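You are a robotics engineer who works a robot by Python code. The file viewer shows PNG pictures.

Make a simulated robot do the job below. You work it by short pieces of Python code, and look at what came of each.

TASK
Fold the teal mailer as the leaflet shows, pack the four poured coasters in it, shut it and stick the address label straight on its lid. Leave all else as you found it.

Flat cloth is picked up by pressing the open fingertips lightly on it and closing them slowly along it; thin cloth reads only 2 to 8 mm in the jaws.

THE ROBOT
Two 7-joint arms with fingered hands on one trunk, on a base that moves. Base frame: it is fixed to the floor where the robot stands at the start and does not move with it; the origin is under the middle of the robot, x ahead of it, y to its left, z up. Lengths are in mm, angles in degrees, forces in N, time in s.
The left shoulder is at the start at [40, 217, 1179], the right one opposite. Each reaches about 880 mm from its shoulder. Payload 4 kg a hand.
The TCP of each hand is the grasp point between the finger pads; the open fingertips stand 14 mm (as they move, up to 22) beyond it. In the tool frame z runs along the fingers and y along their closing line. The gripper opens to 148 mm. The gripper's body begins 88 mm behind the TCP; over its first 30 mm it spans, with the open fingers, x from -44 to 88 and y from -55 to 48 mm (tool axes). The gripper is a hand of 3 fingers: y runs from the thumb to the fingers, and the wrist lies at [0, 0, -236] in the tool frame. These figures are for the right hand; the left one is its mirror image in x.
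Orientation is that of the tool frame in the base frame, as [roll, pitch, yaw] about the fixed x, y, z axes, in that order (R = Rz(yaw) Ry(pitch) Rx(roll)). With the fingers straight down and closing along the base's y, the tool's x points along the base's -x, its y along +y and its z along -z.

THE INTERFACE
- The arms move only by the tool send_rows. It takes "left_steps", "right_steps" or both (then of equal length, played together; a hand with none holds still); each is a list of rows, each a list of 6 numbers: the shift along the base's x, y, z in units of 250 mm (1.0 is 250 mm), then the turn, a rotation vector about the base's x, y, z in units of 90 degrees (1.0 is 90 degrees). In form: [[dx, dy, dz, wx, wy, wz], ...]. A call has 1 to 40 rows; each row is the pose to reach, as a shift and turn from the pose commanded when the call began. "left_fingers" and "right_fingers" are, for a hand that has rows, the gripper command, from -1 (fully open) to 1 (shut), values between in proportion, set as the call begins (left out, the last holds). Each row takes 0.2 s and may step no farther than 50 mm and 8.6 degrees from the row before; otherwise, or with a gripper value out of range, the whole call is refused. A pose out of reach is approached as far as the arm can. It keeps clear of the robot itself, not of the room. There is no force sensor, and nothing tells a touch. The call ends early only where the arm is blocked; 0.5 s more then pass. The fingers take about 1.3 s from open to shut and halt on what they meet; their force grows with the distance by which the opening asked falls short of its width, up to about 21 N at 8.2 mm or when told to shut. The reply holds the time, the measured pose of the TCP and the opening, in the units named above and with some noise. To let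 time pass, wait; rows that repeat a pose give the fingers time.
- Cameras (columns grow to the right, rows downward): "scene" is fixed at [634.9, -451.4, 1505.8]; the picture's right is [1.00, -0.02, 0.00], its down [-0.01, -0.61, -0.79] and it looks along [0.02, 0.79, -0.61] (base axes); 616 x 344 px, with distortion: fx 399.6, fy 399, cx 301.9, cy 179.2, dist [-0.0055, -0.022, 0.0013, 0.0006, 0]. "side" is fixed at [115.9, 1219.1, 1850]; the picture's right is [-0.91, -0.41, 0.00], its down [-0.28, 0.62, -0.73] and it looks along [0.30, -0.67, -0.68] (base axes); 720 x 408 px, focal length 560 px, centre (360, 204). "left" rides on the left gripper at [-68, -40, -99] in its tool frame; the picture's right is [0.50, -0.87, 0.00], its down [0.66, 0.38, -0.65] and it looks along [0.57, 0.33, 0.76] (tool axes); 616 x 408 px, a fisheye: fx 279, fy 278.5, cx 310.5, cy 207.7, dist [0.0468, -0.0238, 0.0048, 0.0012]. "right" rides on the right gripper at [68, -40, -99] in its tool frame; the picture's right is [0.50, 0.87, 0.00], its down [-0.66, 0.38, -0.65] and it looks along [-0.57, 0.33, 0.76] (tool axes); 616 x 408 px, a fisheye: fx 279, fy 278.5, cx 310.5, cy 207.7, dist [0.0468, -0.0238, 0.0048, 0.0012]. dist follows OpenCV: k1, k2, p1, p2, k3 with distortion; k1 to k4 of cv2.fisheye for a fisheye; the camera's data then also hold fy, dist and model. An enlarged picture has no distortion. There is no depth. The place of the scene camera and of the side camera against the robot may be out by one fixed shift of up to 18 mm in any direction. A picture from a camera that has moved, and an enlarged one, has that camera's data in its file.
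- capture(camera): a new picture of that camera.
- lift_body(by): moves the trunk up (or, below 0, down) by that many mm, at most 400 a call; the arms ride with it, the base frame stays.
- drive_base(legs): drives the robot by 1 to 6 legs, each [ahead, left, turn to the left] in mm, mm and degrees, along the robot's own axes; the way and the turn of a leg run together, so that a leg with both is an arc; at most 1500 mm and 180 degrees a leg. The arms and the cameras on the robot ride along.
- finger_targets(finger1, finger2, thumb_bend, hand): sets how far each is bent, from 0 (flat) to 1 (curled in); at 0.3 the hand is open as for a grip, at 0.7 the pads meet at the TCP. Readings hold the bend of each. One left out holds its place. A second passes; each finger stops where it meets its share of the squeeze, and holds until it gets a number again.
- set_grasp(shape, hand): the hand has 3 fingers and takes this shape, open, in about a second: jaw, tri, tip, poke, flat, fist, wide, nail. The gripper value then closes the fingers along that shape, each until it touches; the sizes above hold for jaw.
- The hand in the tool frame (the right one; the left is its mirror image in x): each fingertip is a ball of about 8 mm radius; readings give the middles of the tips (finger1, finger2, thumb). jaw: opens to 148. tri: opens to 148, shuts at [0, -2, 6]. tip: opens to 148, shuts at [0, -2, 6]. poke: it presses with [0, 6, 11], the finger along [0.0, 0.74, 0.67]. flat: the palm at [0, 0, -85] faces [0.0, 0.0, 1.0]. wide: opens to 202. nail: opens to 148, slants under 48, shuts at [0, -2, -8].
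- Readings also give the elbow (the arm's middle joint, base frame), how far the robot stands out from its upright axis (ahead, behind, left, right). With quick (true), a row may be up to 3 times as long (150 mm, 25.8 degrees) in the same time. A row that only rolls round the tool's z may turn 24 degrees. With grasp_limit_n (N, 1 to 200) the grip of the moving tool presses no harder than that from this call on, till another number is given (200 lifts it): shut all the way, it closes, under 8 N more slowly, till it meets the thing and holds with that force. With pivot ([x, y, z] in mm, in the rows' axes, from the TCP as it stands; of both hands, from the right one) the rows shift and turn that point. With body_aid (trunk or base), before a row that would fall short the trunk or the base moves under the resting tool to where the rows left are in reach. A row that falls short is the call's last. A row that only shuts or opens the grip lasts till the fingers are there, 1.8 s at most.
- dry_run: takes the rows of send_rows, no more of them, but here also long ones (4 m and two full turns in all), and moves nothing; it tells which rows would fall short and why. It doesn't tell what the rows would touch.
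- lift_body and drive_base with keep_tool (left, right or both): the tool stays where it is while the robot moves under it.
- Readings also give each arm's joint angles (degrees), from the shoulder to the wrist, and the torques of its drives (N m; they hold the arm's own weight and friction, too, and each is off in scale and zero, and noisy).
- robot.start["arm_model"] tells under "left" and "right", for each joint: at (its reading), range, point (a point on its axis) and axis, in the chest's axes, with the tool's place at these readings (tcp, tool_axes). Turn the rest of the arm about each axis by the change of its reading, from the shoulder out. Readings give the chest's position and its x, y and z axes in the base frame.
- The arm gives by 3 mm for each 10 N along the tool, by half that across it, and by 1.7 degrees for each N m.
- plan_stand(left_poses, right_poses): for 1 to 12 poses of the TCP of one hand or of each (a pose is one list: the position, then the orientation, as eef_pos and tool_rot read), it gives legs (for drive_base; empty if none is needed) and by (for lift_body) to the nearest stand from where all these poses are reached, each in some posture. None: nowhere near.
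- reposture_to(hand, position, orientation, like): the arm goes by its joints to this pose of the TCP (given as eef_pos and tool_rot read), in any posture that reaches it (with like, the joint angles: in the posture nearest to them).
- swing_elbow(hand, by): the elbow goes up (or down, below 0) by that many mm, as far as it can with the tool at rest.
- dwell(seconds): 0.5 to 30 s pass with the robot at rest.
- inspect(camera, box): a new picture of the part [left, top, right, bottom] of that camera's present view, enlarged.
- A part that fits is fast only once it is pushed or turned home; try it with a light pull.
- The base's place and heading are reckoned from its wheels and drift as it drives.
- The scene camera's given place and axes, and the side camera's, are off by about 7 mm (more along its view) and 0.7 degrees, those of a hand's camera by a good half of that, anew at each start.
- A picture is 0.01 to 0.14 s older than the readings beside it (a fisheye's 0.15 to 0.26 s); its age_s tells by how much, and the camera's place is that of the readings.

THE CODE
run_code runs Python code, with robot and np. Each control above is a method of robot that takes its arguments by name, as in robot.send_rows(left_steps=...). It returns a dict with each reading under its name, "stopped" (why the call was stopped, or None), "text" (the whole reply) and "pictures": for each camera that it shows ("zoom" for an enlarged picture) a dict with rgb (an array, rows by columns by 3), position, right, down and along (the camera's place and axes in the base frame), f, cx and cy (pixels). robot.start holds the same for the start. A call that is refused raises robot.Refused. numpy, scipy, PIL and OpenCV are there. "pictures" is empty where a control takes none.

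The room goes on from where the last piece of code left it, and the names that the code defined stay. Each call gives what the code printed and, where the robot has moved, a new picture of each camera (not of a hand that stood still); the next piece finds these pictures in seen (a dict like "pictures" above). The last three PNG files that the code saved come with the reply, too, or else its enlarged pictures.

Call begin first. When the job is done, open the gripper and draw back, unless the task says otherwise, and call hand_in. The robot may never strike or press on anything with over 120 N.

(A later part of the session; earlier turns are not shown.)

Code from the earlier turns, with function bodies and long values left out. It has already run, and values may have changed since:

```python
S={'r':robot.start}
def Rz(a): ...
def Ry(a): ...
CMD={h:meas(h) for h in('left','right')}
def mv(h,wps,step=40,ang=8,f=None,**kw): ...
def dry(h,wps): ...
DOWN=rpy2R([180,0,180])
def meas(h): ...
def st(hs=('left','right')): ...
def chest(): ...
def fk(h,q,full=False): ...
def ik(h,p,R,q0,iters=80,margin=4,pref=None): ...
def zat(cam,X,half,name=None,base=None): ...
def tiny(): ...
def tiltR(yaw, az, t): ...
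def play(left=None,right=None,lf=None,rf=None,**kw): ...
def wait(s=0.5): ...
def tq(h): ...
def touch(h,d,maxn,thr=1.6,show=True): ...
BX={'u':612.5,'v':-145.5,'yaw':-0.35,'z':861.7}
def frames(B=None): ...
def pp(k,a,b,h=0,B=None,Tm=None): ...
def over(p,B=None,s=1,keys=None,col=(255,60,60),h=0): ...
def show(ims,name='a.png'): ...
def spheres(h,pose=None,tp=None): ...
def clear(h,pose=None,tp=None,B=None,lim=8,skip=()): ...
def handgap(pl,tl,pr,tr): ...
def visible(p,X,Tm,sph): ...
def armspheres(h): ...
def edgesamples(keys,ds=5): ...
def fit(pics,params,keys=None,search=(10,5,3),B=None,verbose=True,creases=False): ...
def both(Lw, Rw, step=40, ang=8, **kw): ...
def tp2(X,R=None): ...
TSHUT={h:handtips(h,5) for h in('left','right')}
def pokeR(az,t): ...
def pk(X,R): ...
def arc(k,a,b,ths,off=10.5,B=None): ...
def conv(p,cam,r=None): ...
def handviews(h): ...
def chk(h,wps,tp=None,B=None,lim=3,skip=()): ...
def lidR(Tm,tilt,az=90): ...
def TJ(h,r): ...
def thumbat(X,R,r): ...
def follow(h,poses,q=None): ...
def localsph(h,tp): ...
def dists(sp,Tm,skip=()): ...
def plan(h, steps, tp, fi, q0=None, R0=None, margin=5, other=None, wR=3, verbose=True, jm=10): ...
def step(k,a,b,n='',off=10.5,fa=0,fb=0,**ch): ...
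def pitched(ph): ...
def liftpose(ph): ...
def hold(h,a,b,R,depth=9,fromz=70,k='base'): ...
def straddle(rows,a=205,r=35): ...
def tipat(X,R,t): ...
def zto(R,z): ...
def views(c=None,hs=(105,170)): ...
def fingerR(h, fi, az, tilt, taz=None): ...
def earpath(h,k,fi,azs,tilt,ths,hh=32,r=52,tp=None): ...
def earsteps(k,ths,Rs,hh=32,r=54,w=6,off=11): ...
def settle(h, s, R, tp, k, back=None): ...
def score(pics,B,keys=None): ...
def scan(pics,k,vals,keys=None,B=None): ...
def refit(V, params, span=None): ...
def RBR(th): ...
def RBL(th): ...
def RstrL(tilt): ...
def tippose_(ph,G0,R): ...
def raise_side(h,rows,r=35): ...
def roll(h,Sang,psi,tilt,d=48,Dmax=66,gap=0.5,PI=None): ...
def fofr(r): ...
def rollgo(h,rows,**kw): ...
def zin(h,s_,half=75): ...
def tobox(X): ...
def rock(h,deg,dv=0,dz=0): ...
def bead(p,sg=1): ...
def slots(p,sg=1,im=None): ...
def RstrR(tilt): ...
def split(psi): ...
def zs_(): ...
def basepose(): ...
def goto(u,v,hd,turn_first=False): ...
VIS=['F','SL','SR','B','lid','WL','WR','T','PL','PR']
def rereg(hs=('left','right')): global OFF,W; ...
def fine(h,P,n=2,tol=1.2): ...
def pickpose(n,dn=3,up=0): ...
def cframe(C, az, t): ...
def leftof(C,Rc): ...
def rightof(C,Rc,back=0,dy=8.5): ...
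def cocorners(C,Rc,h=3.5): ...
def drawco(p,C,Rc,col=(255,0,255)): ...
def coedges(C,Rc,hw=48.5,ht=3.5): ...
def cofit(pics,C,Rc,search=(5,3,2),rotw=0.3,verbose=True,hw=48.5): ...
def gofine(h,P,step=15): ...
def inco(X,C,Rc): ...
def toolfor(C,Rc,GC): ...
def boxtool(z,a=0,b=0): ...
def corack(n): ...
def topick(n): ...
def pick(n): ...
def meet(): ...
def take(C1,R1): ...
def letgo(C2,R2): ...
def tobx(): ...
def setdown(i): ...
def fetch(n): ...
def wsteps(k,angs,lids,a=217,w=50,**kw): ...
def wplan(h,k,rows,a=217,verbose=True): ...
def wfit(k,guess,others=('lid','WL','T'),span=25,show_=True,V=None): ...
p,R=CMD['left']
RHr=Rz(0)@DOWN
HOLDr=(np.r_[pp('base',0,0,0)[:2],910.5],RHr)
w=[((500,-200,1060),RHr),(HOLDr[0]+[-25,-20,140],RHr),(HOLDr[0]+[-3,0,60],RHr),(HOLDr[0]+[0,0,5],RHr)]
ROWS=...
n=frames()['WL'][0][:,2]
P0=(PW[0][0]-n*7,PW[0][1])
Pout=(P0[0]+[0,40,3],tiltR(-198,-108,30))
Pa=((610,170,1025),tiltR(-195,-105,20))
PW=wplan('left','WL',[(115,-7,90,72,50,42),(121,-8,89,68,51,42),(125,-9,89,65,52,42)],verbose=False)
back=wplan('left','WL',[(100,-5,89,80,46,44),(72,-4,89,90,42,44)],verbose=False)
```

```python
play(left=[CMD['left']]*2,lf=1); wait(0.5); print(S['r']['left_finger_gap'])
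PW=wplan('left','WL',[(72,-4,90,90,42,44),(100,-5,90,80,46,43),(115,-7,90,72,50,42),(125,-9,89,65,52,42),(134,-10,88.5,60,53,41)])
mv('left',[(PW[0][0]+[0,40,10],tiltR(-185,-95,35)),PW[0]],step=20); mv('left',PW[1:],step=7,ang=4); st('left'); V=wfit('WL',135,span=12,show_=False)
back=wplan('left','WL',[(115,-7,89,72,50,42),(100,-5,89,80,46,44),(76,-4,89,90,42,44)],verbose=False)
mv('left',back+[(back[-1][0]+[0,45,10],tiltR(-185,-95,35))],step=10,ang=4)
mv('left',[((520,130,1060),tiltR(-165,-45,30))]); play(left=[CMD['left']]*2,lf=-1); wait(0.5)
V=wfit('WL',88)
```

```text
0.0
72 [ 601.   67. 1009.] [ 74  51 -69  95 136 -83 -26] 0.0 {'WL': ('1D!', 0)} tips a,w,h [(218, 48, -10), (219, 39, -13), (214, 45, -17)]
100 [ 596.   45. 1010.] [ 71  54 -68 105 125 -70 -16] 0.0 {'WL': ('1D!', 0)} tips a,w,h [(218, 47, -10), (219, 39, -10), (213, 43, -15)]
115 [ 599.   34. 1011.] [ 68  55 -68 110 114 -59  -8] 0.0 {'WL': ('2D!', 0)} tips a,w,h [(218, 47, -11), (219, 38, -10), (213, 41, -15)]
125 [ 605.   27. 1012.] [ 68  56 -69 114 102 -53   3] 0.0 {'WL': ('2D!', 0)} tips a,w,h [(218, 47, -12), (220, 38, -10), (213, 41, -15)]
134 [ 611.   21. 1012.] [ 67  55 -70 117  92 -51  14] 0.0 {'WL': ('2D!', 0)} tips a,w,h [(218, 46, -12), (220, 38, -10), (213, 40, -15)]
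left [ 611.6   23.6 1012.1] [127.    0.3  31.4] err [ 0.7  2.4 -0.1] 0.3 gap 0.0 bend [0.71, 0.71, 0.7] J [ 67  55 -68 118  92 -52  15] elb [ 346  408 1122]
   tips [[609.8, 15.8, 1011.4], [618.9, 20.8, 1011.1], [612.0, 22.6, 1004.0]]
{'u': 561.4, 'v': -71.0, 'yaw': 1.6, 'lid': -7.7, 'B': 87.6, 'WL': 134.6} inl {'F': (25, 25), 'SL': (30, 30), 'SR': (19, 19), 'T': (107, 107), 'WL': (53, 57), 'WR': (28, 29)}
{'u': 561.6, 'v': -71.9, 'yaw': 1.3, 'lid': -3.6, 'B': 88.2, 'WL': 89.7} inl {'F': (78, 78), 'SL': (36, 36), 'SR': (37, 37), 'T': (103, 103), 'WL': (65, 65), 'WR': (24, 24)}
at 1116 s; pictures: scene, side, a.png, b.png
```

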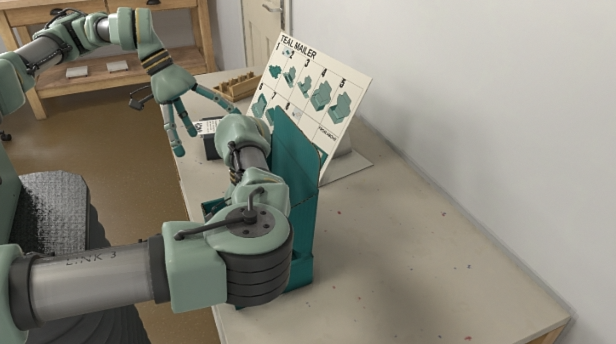

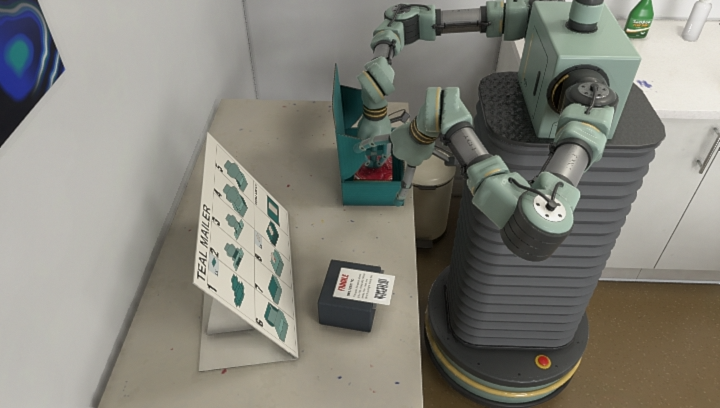

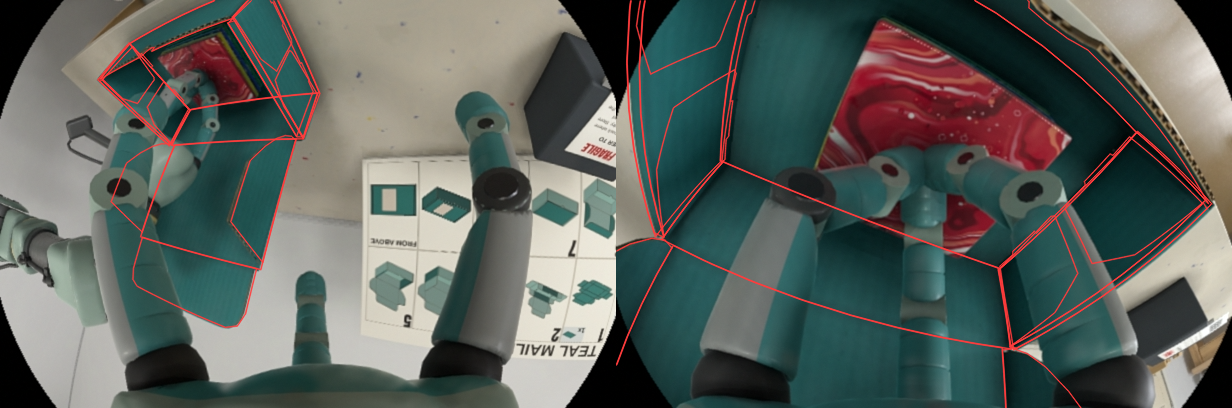

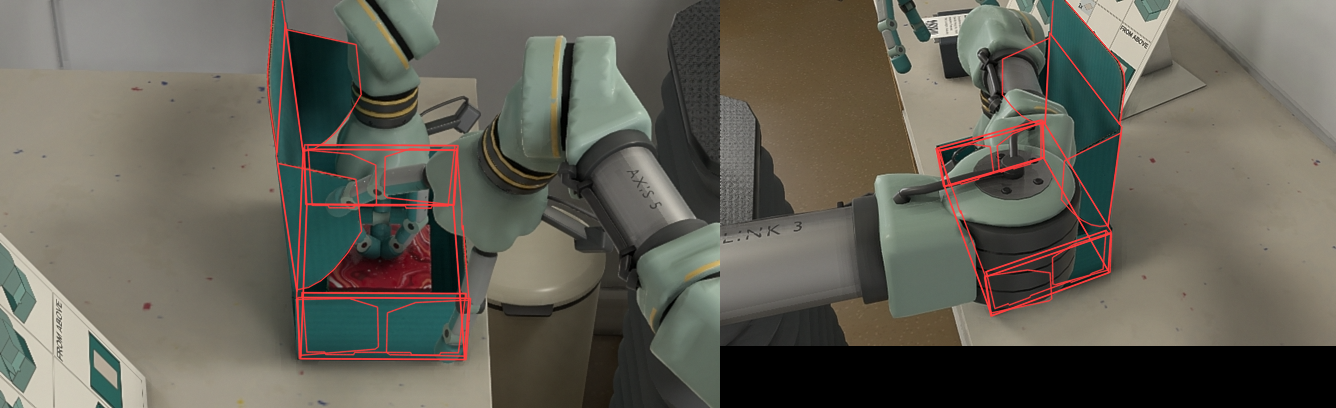

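```python
p,R=CMD['right']; mv('right',[(p+[0,0,25],R)],step=10); mv('right',[(p+[-20,0,110],R),((480,-140,1100),Rz(-30)@DOWN)],step=30)
V=views(); fit(V,['u','v','yaw','lid','B','WL','WR','T'],keys=VIS,search=(5,3))
def tuckpose(t,tilt,w=50,b=0,up=0,dy=3,**ch):
    Bb=dict(BX,T=t,**ch); Tm=frames(Bb); X=pp('T',298.5+w,b,0,Tm=Tm); R=tiltR(-90+BX['yaw'],BX['yaw'],tilt)
    return (X-R@np.array([0,-dy,6.+up]),R),Bb
TR=[(0,0),(10,6),(20,14),(35,26),(50,39),(65,52),(80,64),(92,74),(102,82)]
for h in('right','left'):
    q=np.array(S['r'][h+'_joint angles'],float); w=[]
    for t,ti in TR:
        P,Bb=tuckpose(t,ti); q,*_=ik(h,P[0],P[1],q,iters=80,margin=8); w.append(P)
        print(h,t,P[0].round(),np.round(q).astype(int),round(np.linalg.norm(fk(h,q)[0]-P[0]),1),clear(h,P,TJ(h,13.7),Bb,lim=10))
    print(dry(h,[tuckpose(0,0,up=50)[0]]+w))
print(chest()[0]); tiny()
```

```text
{'u': 562.4, 'v': -70.9, 'yaw': 1.1, 'lid': -1.3, 'B': 86.9, 'WL': 89.4, 'WR': 87.9, 'T': -1.2} inl {'F': (108, 108), 'SL': (49, 49), 'SR': (38, 42), 'T': (102, 109), 'WL': (65, 65), 'WR': (93, 95)}
right 0 [ 661.  -69. 1139.] [ 113   -3 -105   49  156 -114   87] 0.0 {'T': ('2D!', 0)}
right 10 [ 652.  -69. 1139.] [ 116    1 -106   63  147 -104   90] 0.0 {'T': ('1D!', 0)}
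right 20 [ 642.  -69. 1138.] [ 119    5 -106   77  137  -94   96] 0.0 {'T': ('2D!', 0)}
right 35 [ 629.  -70. 1133.] [ 123    7 -109   94  120  -84  108] 0.0 {'T': ('2D!', 0)}
right 50 [ 617.  -70. 1125.] [ 127    6 -115  109  102  -79  126] 0.0 {'T': ('2D!', 0)}
right 65 [ 608.  -70. 1114.] [ 129    1 -121  119   85  -83  150] 0.0 {'T': ('1D!', 0)}
right 80 [ 602.  -70. 1101.] [  89    8  -90  126   90 -151  164] 0.3 {'T': ('1D!', -1)}
right 92 [ 599.  -70. 1090.] [  82    8  -94  127   75 -156  164] 6.5 {'T': ('2D!', -1)}
right 102 [ 599.  -70. 1081.] [  79    8 -100  126   62 -156  164] 8.5 {'T': ('1D!', -1)}
right hand would fall short: row 10 (row 10: joint 6, 7 at its end (1 is at the shoulder); short by 9.0 mm and 8.0 degrees; another posture of the arm reaches the last pose; with body_aid the robot looks for a place from which the rows are in reach)
right fingertips at the last pose, as now bent (base frame): [[585.0, 162.0, 1082.0], [589.0, 152.0, 1082.0], [586.0, 157.0, 1074.0]]
left 0 [ 661.  -69. 1139.] [ 113    6 -102   59  152 -115   91] 0.0 {'T': ('1D!', 0)}
left 10 [ 652.  -69. 1139.] [ 114   10 -102   71  144 -107   94] 0.0 {'T': ('2D!', 0)}
left 20 [ 642.  -69. 1138.] [ 116   13 -102   84  134 -100  100] 0.0 {'T': ('1D!', 0)}
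left 35 [ 629.  -70. 1133.] [ 119   16 -104  100  118  -92  112] 0.0 {'T': ('1D!', 0)}
left 50 [ 617.  -70. 1125.] [ 122   16 -109  114  101  -90  129] 0.0 {'T': ('1D!', 0)}
left 65 [ 608.  -70. 1114.] [ 123   12 -116  125   86  -95  150] 0.0 {'T': ('1D!', 0)}
left 80 [ 602.  -70. 1101.] [  89   16  -90  132   90 -150  164] 2.6 {'T': ('2D!', -1)}
left 92 [ 599.  -70. 1090.] [  82   16  -94  133   75 -156  164] 8.6 {'T': ('1D!', -1)}
left 102 [ 599.  -70. 1081.] [  79   16 -100  132   60 -156  164] 10.5 {'T': ('2D!', -1)}
left hand would fall short: row 5, 6, 7, 8, 9, 10 (row 5: the arm would meet the other arm; short by 8.0 mm and 6.0 degrees; another posture of the arm reaches the last pose; with body_aid the robot looks for a place from which the rows are in reach)
left fingertips at the last pose, as now bent (base frame): [[619.0, 95.0, 1120.0], [565.0, 226.0, 1120.0], [576.0, 154.0, 998.0]]
[  91.1  -93.5 1207.3]
at 1119 s; pictures: scene, right, side, t.png
```

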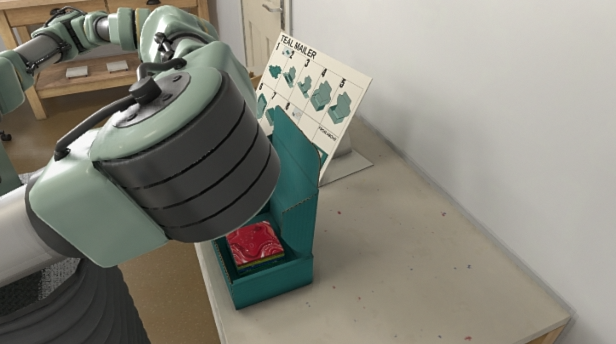

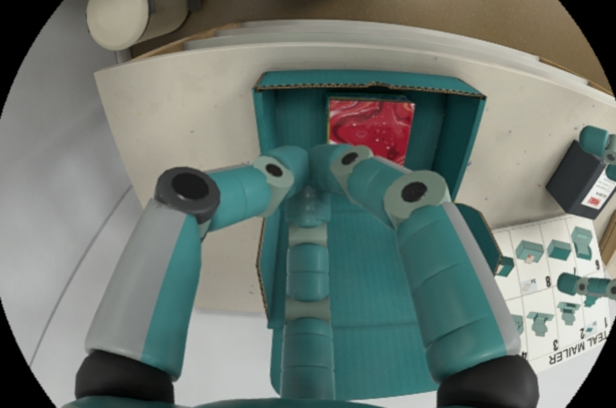

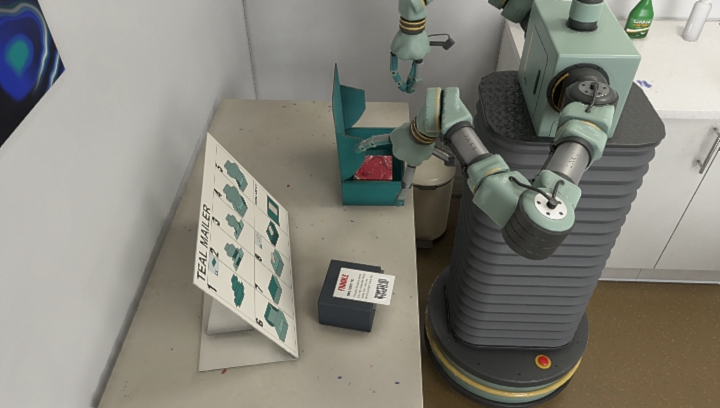

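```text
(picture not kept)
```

```python
def tuckpose(t,tilt,w=50,b=0,up=0,dy=3,psi=0,**ch):
    Bb=dict(BX,T=t,**ch); Tm=frames(Bb); X=pp('T',298.5+w,b,0,Tm=Tm); R=tiltR(90+BX['yaw'],BX['yaw'],tilt)@Ry(psi)
    return (X-R@np.array([0,-dy,6.+up]),R),Bb
h='right'
for psi in(0,-20,20):
    q=np.array(S['r'][h+'_joint angles'],float); w=[]; q[6]=-90
    for t,ti in TR:
        P,Bb=tuckpose(t,ti,psi=psi); q,*_=ik(h,P[0],P[1],q,iters=80,margin=8); w.append(P)
        if t in(0,35,65,102): print(psi,t,P[0].round(),P[1][:,2].round(2),np.round(q).astype(int),round(np.linalg.norm(fk(h,q)[0]-P[0]),1),clear(h,P,TJ(h,13.7),Bb,lim=10))
    print(dry(h,[((560,-140,1200),Rz(30)@DOWN),tuckpose(0,0,up=50,psi=psi)[0]]+w)[:300])
tiny()
```

```text
0 0 [ 655.  -69. 1139.] [-0. -0. -1.] [ 113   -2 -104   52  155 -114  -92] 0.0 {'T': ('2D!', 0)}
0 35 [ 623.  -70. 1130.] [ 0.4  0.  -0.9] [ 122    8 -108   96  119  -85  -70] 0.0 {'T': ('2D!', 0)}
0 65 [ 604.  -70. 1109.] [ 0.8  0.  -0.6] [ 128    2 -120  120   85  -85  -29] 0.0 {'T': ('2D!', 0)}
0 102 [ 598.  -70. 1075.] [ 1.   0.  -0.1] [ 117  -15 -137  126   82 -132   25] 0.0 {'T': ('1M', -1)}
every row is in reach
right fingertips at the last pose, as now bent (base frame): [[588.0, 152.0, 1072.0], [584.0, 161.0, 1072.0], [587.0, 157.0, 1080.0]]
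-20 0 [ 655.  -71. 1139.] [-0.   0.3 -0.9] [107  12 -93  66 147 -98 -97] 0.0 {'T': ('1D!', -1)}
-20 35 [ 624.  -72. 1130.] [ 0.4  0.3 -0.8] [111  22 -96 104 108 -74 -79] 0.0 {'T': ('2D!', -1)}
-20 65 [ 604.  -72. 1109.] [ 0.7  0.4 -0.6] [ 110   22 -105  128   66  -82  -46] 0.0 {'T': ('2D!', -1)}
-20 102 [ 599.  -72. 1075.] [ 0.9  0.4 -0.1] [  94   16 -118  134   32 -117  -25] 0.0 {'T': ('2D', -2)}
every row is in reach
right fingertips at the last pose, as now bent (base frame): [[589.0, 153.0, 1072.0], [583.0, 160.0, 1073.0], [587.0, 157.0, 1080.0]]
20 0 [ 655.  -67. 1139.] [ 0.  -0.3 -0.9] [ 106  -15  -90   36  153 -153  -69] 5.6 {'T': ('2D!', -1)}
20 35 [ 624.  -68. 1130.] [ 0.4 -0.3 -0.8] [ 108   -3  -92   82  132 -136  -45] 0.0 {'T': ('1D!', -1)}
20 65 [ 604.  -68. 1109.] [ 0.8 -0.3 -0.6] [ 112   -5 -105  105  115 -132  -16] 0.0 {'T': ('1D!', -1)}
20 102 [ 599.  -68. 1075.] [ 0.9 -0.3 -0.1] [ 108  -15 -125  112  114 -156   31] 9.0 {'T': ('1D', -2)}
right hand would fall short: row 2 (row 2: joint 5 at its end (1 is at the shoulder); short by 98.0 mm and 48.0 degrees; another posture of the arm reaches the last pose; with body_aid the robot looks for a place from which the rows are in reach)
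right fingertips at the last pose, as now bent (base
at 1119 s; pictures: scene, side, t.png
```

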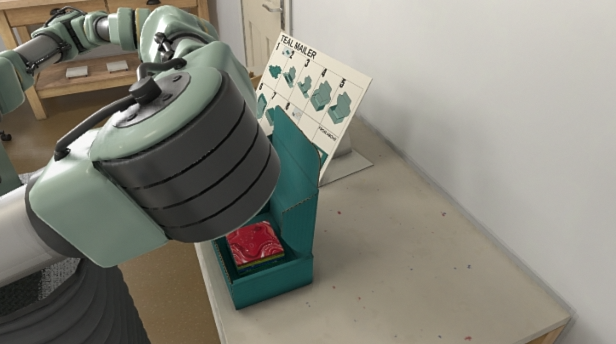

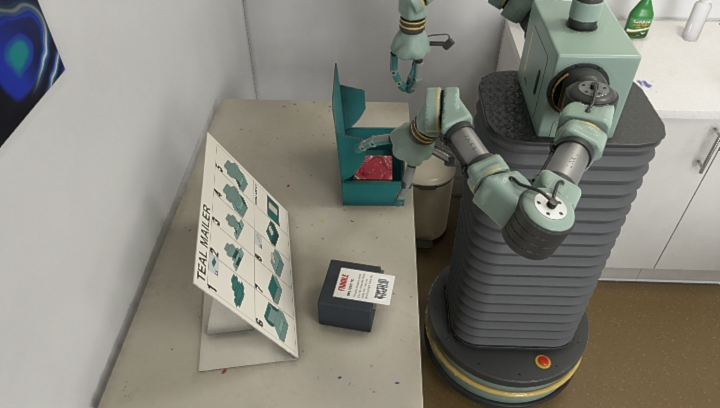

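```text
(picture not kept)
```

```python
mv('left',[((490,200,1070),tiltR(-165,-45,30))])
PS=-10
P0,_=tuckpose(0,3,psi=PS); Pu,_=tuckpose(0,3,up=45,psi=PS)
w=[((510,-150,1190),Rz(10)@DOWN),((580,-100,1200),Rz(70)@DOWN),Pu]
print(chk('right',w+[P0],TJ('right',30),lim=12)); t=dry('right',w+[P0]); print(t[:200])
if 'every row' in t:
    play(right=[CMD['right']]*2,rf=fofr(30)); mv('right',w,step=30); fine('right',Pu)
    V=views(); fit(V,['u','v','yaw','lid','B','T'],keys=VIS,search=(5,3)); P0,_=tuckpose(0,3,psi=PS)
    print(gofine('right',P0,step=12)); st('right')
    z=zat('side',P0[0],70); z2=zat('scene',P0[0],90); show([z,z2],'a.png')
```

```text
{'T': ('1D!', 8, [655.0, -70.0, 1139.0])}
every row is in reach
right fingertips at the last pose, as now bent (base frame): [[633.0, 171.0, 1133.0], [629.0, 180.0, 1134.0], [639.0, 178.0, 1134.0]]
{'u': 562.3, 'v': -72.5, 'yaw': 1.1, 'lid': -0.8, 'B': 86.9, 'T': -2.6} inl {'F': (113, 120), 'SL': (70, 70), 'SR': (48, 49), 'T': (104, 111), 'WL': (105, 107), 'WR': (80, 83)}
[1.1 1.2 0.4]
right [ 653.7  -70.6 1139.5] [-176.9    9.8  -88.3] err [0.8 1.2 0.8] 0.2 gap 44.3 bend [0.58, 0.58, 0.58] J [  94    4  -61   67  137 -139  -66] elb [ 490 -312 1246]
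   tips [[640.1, -95.4, 1128.3], [637.8, -44.7, 1137.7], [683.6, -68.9, 1135.2]]
at 1129 s; pictures: scene, right, left, side, a.png
```

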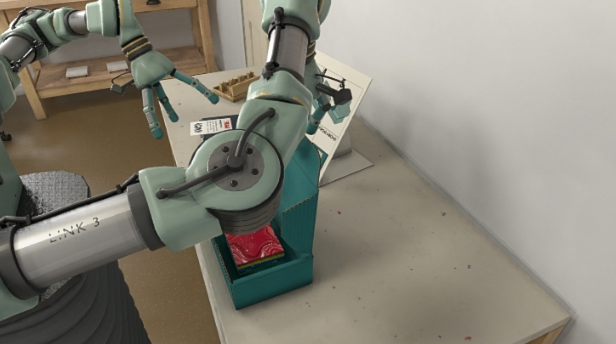

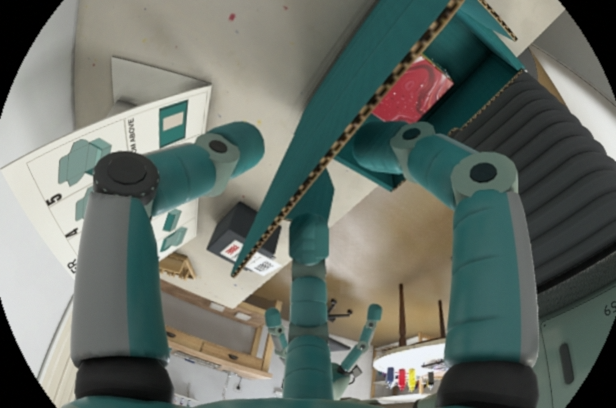

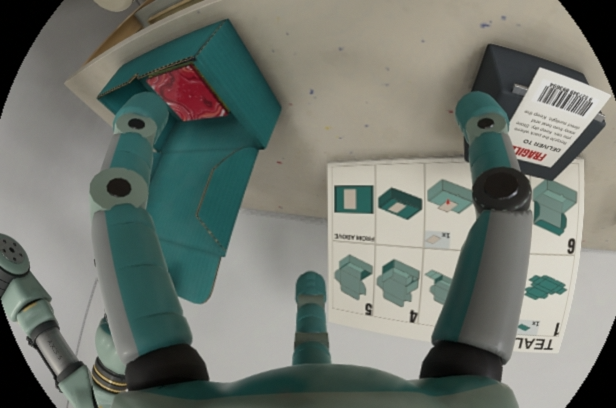

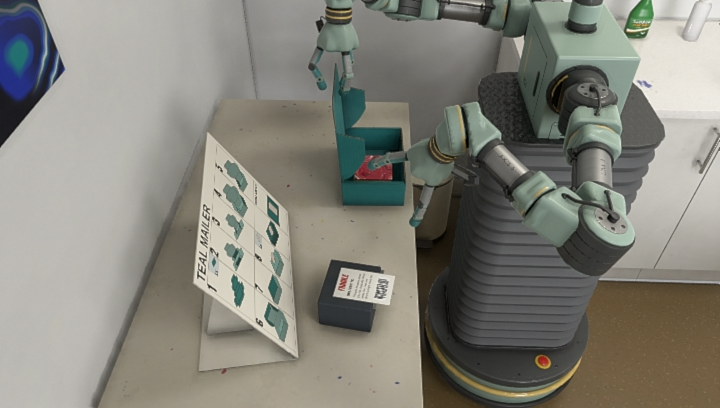

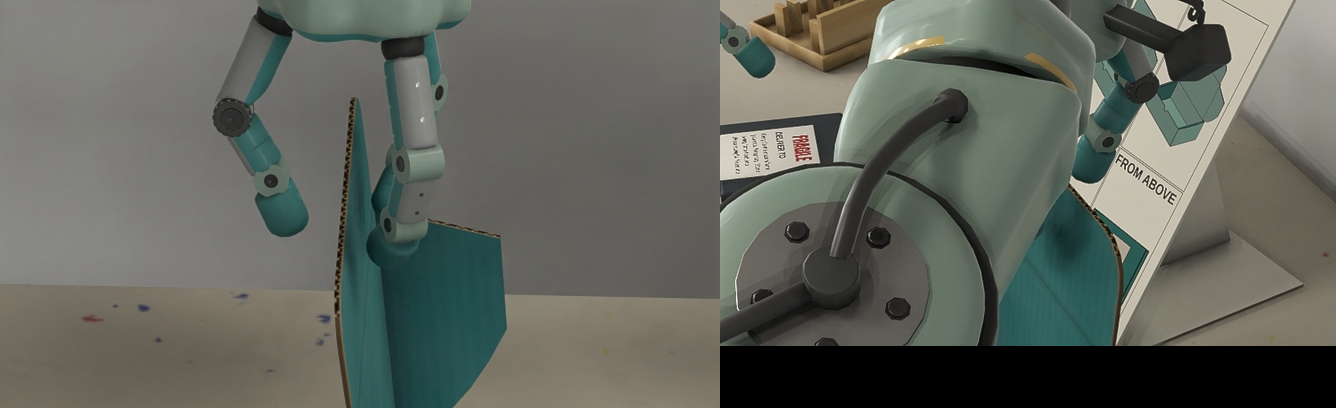

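```python
play(right=[CMD['right']]*2,rf=1,grasp_limit_n=200); wait(0.5); st('right')
B0=dict(BX)
def tpath(ts,**ch):
    out=[]
    for t in ts:
        ti=np.interp(t,[0,10,20,35,50,65,80,92,105],[3,8,16,28,41,54,67,77,87]); out.append(tuckpose(t,ti,psi=PS,**dict(dict(lid=B0['lid'],B=B0['B'],u=B0['u'],v=B0['v'],yaw=B0['yaw']),**ch))[0])
    return out
off=np.clip(CMD['right'][0]-tpath([BX['T']])[0][0],-3,3); print(off)
def go_t(ts,**ch): mv('right',[(p+off,R) for p,R in tpath(ts,**ch)],step=8,ang=4)
go_t([5,10,15,20,25,30,35,40,45]); st('right')
def tfit(guess,span=20):
    V=views(); BX['T']=guess; ks=['lid','WL','WR']
    scan(V,'lid',np.arange(-15,20,1.),keys=ks); scan(V,'T',np.arange(guess-span,guess+span,2.),keys=['T'])
    fit(V,['u','v','yaw','lid','B','T'],keys=VIS,search=(5,3))
    show([over(V[0]),over(V[1])],'a.png'); show([over(V[2]),over(V[3])],'b.png'); return V
V=tfit(45)
```

```text
right [ 653.9  -72.5 1139.1] [-177.2    9.8  -88.3] err [ 0.9 -0.7  0.4] 0.3 gap 1.6 bend [0.71, 0.71, 0.68] J [  94    4  -61   67  137 -139  -66] elb [ 490 -313 1240]
   tips [[651.9, -76.7, 1131.7], [651.0, -65.7, 1135.5], [664.5, -71.7, 1135.0]]
[-2.  -0.1 -0.2]
right [ 609.9  -72.5 1129.9] [-142.7    8.2  -82.7] err [-1.9  0.1  6. ] 0.3 gap 2.0 bend [0.71, 0.71, 0.68] J [  87   13  -63  114  107 -133  -48] elb [ 486 -368 1194]
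   tips [[610.9, -75.8, 1123.1], [609.5, -65.7, 1125.4], [622.1, -71.1, 1131.7]]
{'u': 562.1, 'v': -70.6, 'yaw': 1.0, 'lid': 3.3, 'B': 87.5, 'T': 28.4} inl {'F': (95, 98), 'SL': (55, 55), 'SR': (35, 35), 'T': (95, 96), 'WL': (76, 76), 'WR': (51, 51)}
at 1135 s; pictures: scene, right, side, a.png, b.png
```

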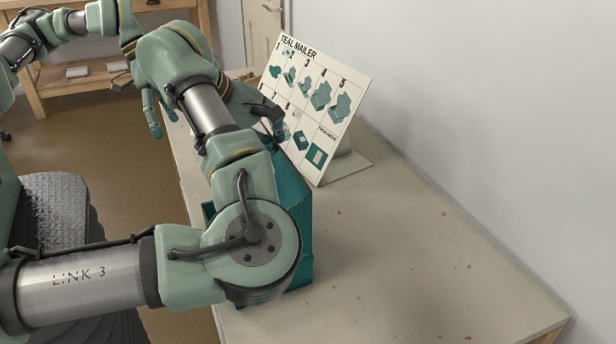

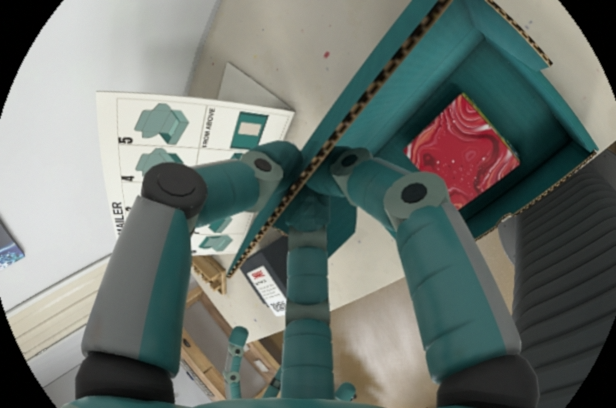

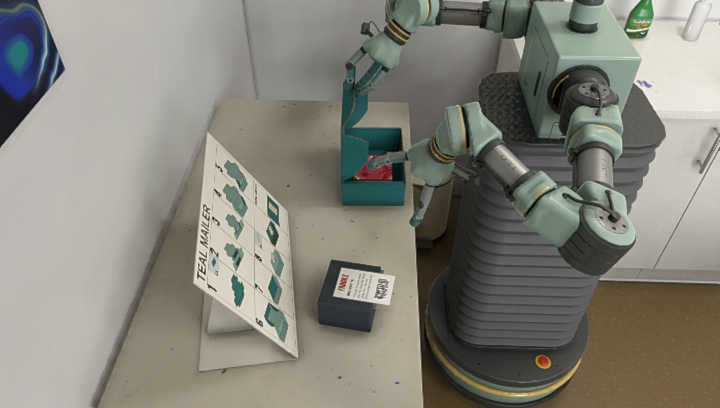

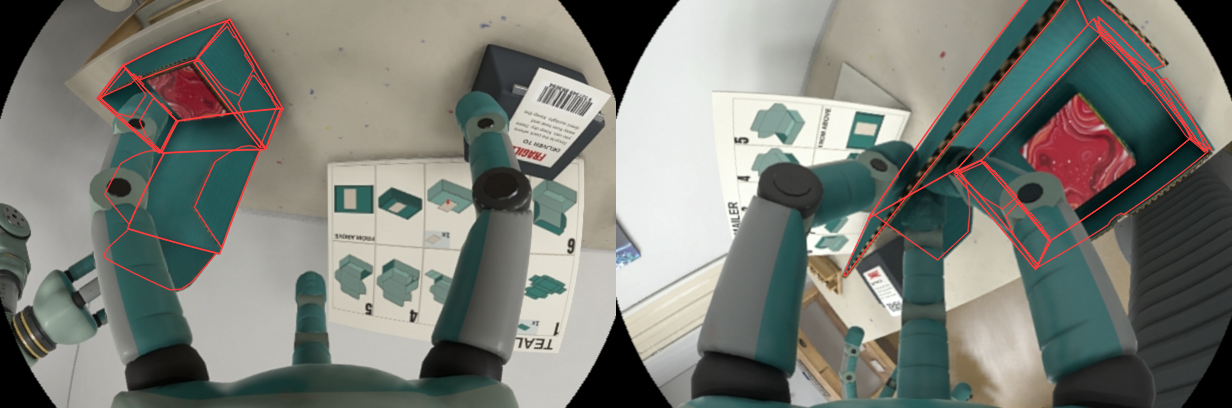

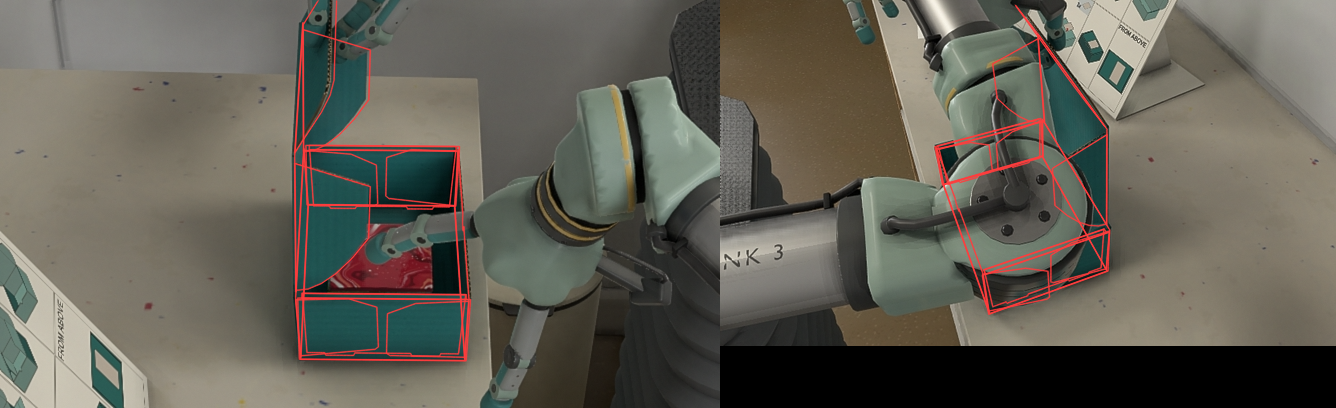

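```python
go_t([50,55,60]); st('right'); 
if abs(meas('right')[0][2]-CMD['right'][0][2])<9: go_t([65,70,75,80]); st('right')
V=tfit(72)
```

```text
right [ 602.2  -72.4 1117.2] [-129.5    6.6  -81.1] err [-0.4  0.4  4.5] 0.5 gap 2.0 bend [0.71, 0.71, 0.68] J [  83   14  -68  125   94 -138  -42] elb [ 484 -375 1171]
   tips [[605.5, -75.7, 1111.7], [603.5, -65.7, 1113.0], [613.7, -71.0, 1121.8]]
right [ 593.5  -72.1 1099.9] [-112.     4.   -79.5] err [-1.9  0.8  5.1] 0.7 gap 2.1 bend [0.71, 0.71, 0.68] J [  74   14  -77  134   69 -143  -40] elb [ 476 -365 1110]
   tips [[598.3, -75.3, 1095.6], [596.0, -65.3, 1096.4], [603.1, -70.7, 1107.7]]
{'u': 562.4, 'v': -71.2, 'yaw': 1.1, 'lid': -2.2, 'B': 88.9, 'T': 72.9} inl {'F': (74, 82), 'SL': (68, 68), 'SR': (39, 39), 'T': (133, 134), 'WL': (99, 102), 'WR': (73, 74)}
at 1138 s; pictures: scene, right, side, a.png, b.png
```

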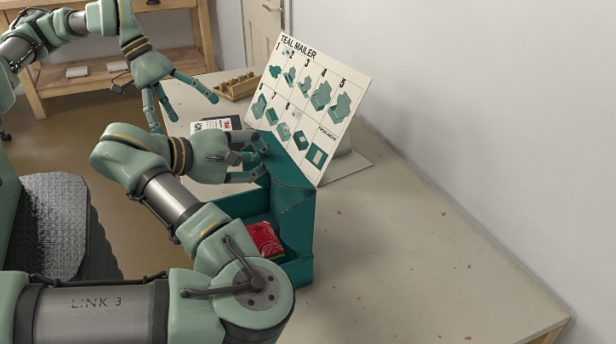

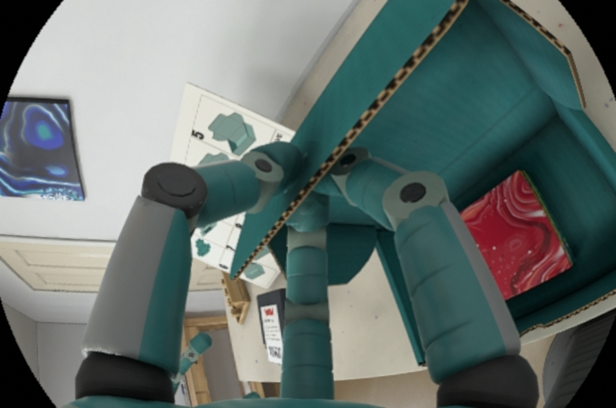

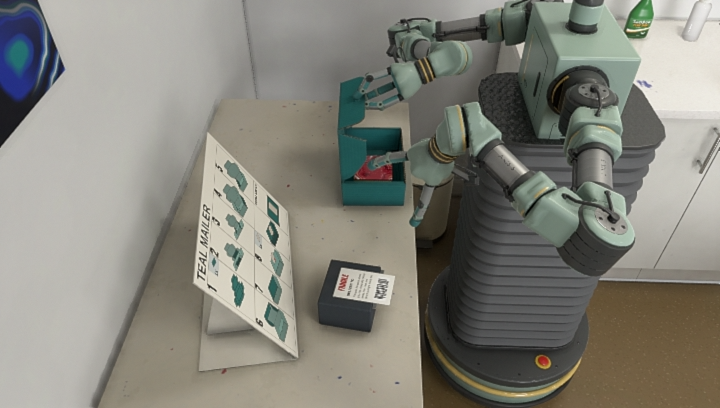

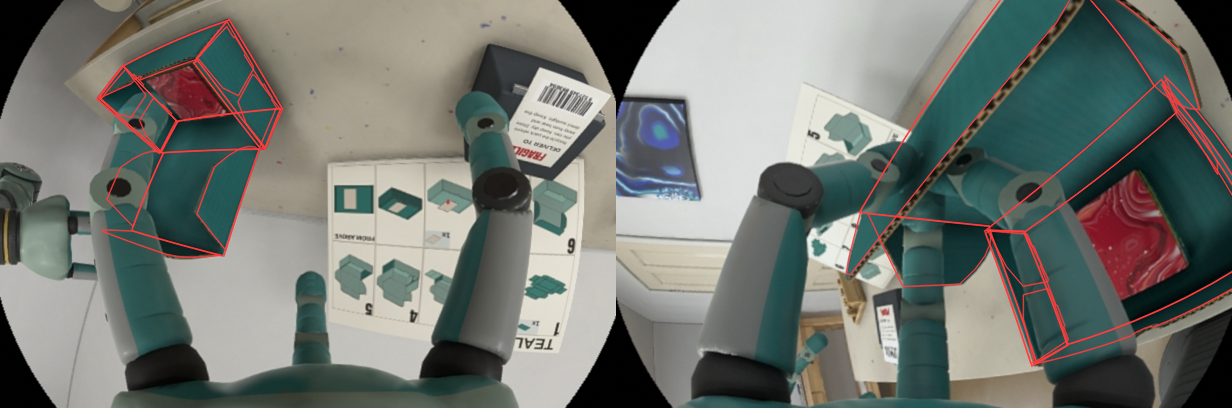

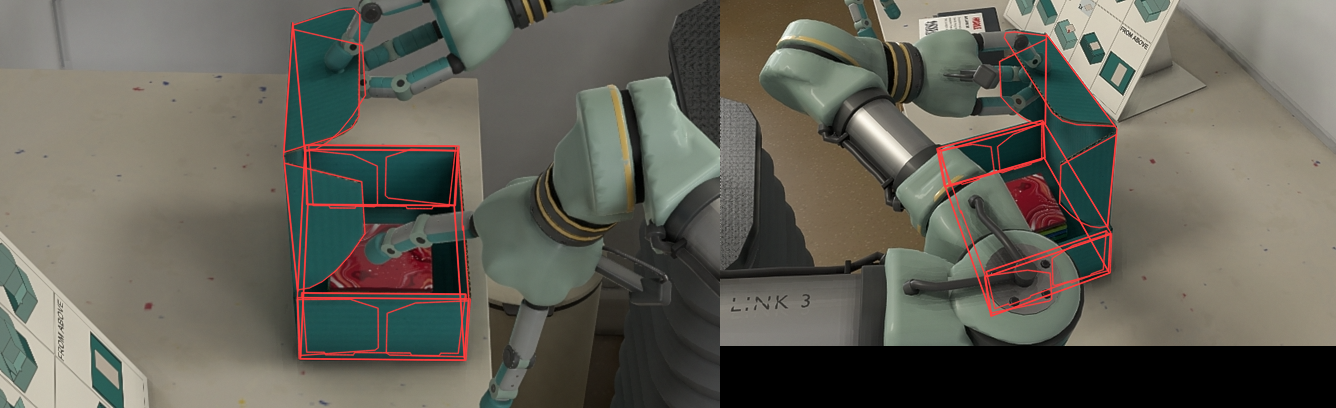

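```python
ts=[85,90,95,100,105,110]
t=dry('right',[(p+off,R) for p,R in tpath(ts)]); print(t[:300])
if 'every row' in t:
    go_t(ts); st('right'); V=tfit(102,span=12)
```

```text
every row is in reach
right fingertips at the last pose, as now bent (base frame): [[587.0, 151.0, 1065.0], [581.0, 159.0, 1065.0], [586.0, 154.0, 1078.0]]
right [ 595.9  -71.9 1070.9] [-92.4   0.6 -78.9] err [-0.6  0.9  4.2] 0.6 gap 2.2 bend [0.71, 0.71, 0.68] J [  72   15  -99  132   30 -136  -40] elb [ 465 -379 1082]
   tips [[601.9, -75.2, 1068.4], [598.9, -64.9, 1068.1], [602.1, -71.5, 1080.3]]
{'u': 562.4, 'v': -71.3, 'yaw': 1.1, 'lid': -3.2, 'B': 88.9, 'T': 104.7} inl {'F': (74, 77), 'SL': (71, 71), 'SR': (38, 38), 'T': (129, 129), 'WL': (104, 104), 'WR': (51, 56)}
at 1141 s; pictures: scene, right, side, a.png, b.png
```

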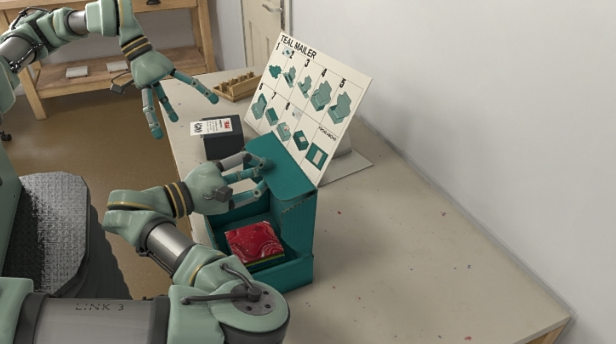

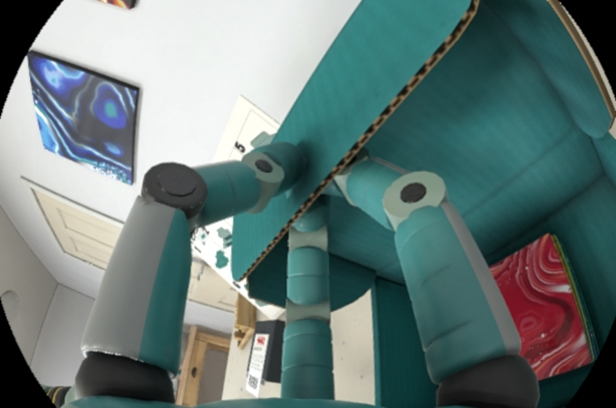

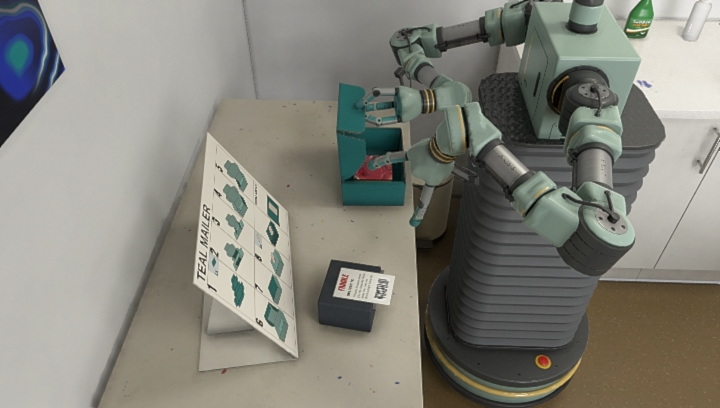

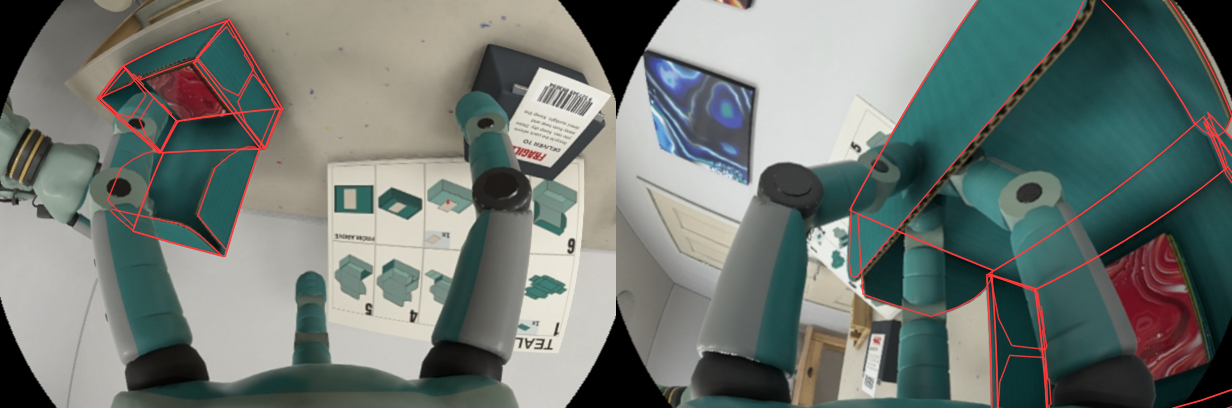

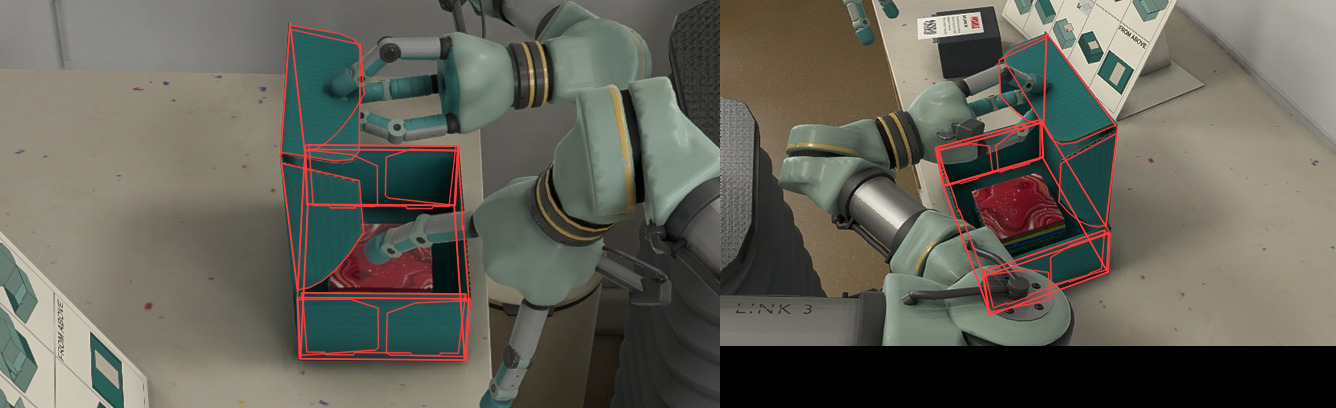

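```python
def Fest(h,t,t0):
    P,Rt,pts,axs=fk(h,S['r'][h+'_joint angles'],True); J=np.cross(axs,P-pts)/1000
    return np.linalg.lstsq(J[:5],(t-t0)[:5],rcond=None)[0]
for t_ in(100,90,80,70,62):
    go_t([t_+4,t_]); print(t_,(meas('right')[0]-CMD['right'][0]).round(1),tq('right').round(1))
play(right=[CMD['right']]*2,rf=fofr(32)); wait(0.5); print((meas('right')[0]-CMD['right'][0]).round(1),tq('right').round(1))
p,R=CMD['right']; mv('right',[(p-R[:,2]*45,R)],step=15); wait(0.5)
V=tfit(62,span=20)
```

```text
100 [ 0.1 -0.6  1.9] [14.8  0.7  3.9  0.6 -0.3 -0.4  0. ]
90 [-0.6  0.4  0.9] [15.4  0.3  3.1  0.1 -0.4 -0.4  0. ]
80 [-0.3  0.8  1.3] [15.8 -1.6  4.  -0.4 -0.6 -0.5  0. ]
70 [-0.6  0.4  1.2] [17.2  0.   4.4 -0.7 -0.7 -0.6  0.1]
62 [-1.1  0.7  0.6] [17.8 -0.5  4.9 -1.3 -1.  -0.6 -0. ]
[-1.   0.4  1. ] [18.  -0.2  4.5 -1.  -0.7 -0.5  0. ]
{'u': 562.2, 'v': -71.9, 'yaw': 1.1, 'lid': -1.5, 'B': 87.8, 'T': 60.2} inl {'F': (81, 88), 'SL': (68, 68), 'SR': (39, 39), 'T': (135, 140), 'WL': (97, 99), 'WR': (48, 51)}
at 1150 s; pictures: scene, right, side, a.png, b.png
```

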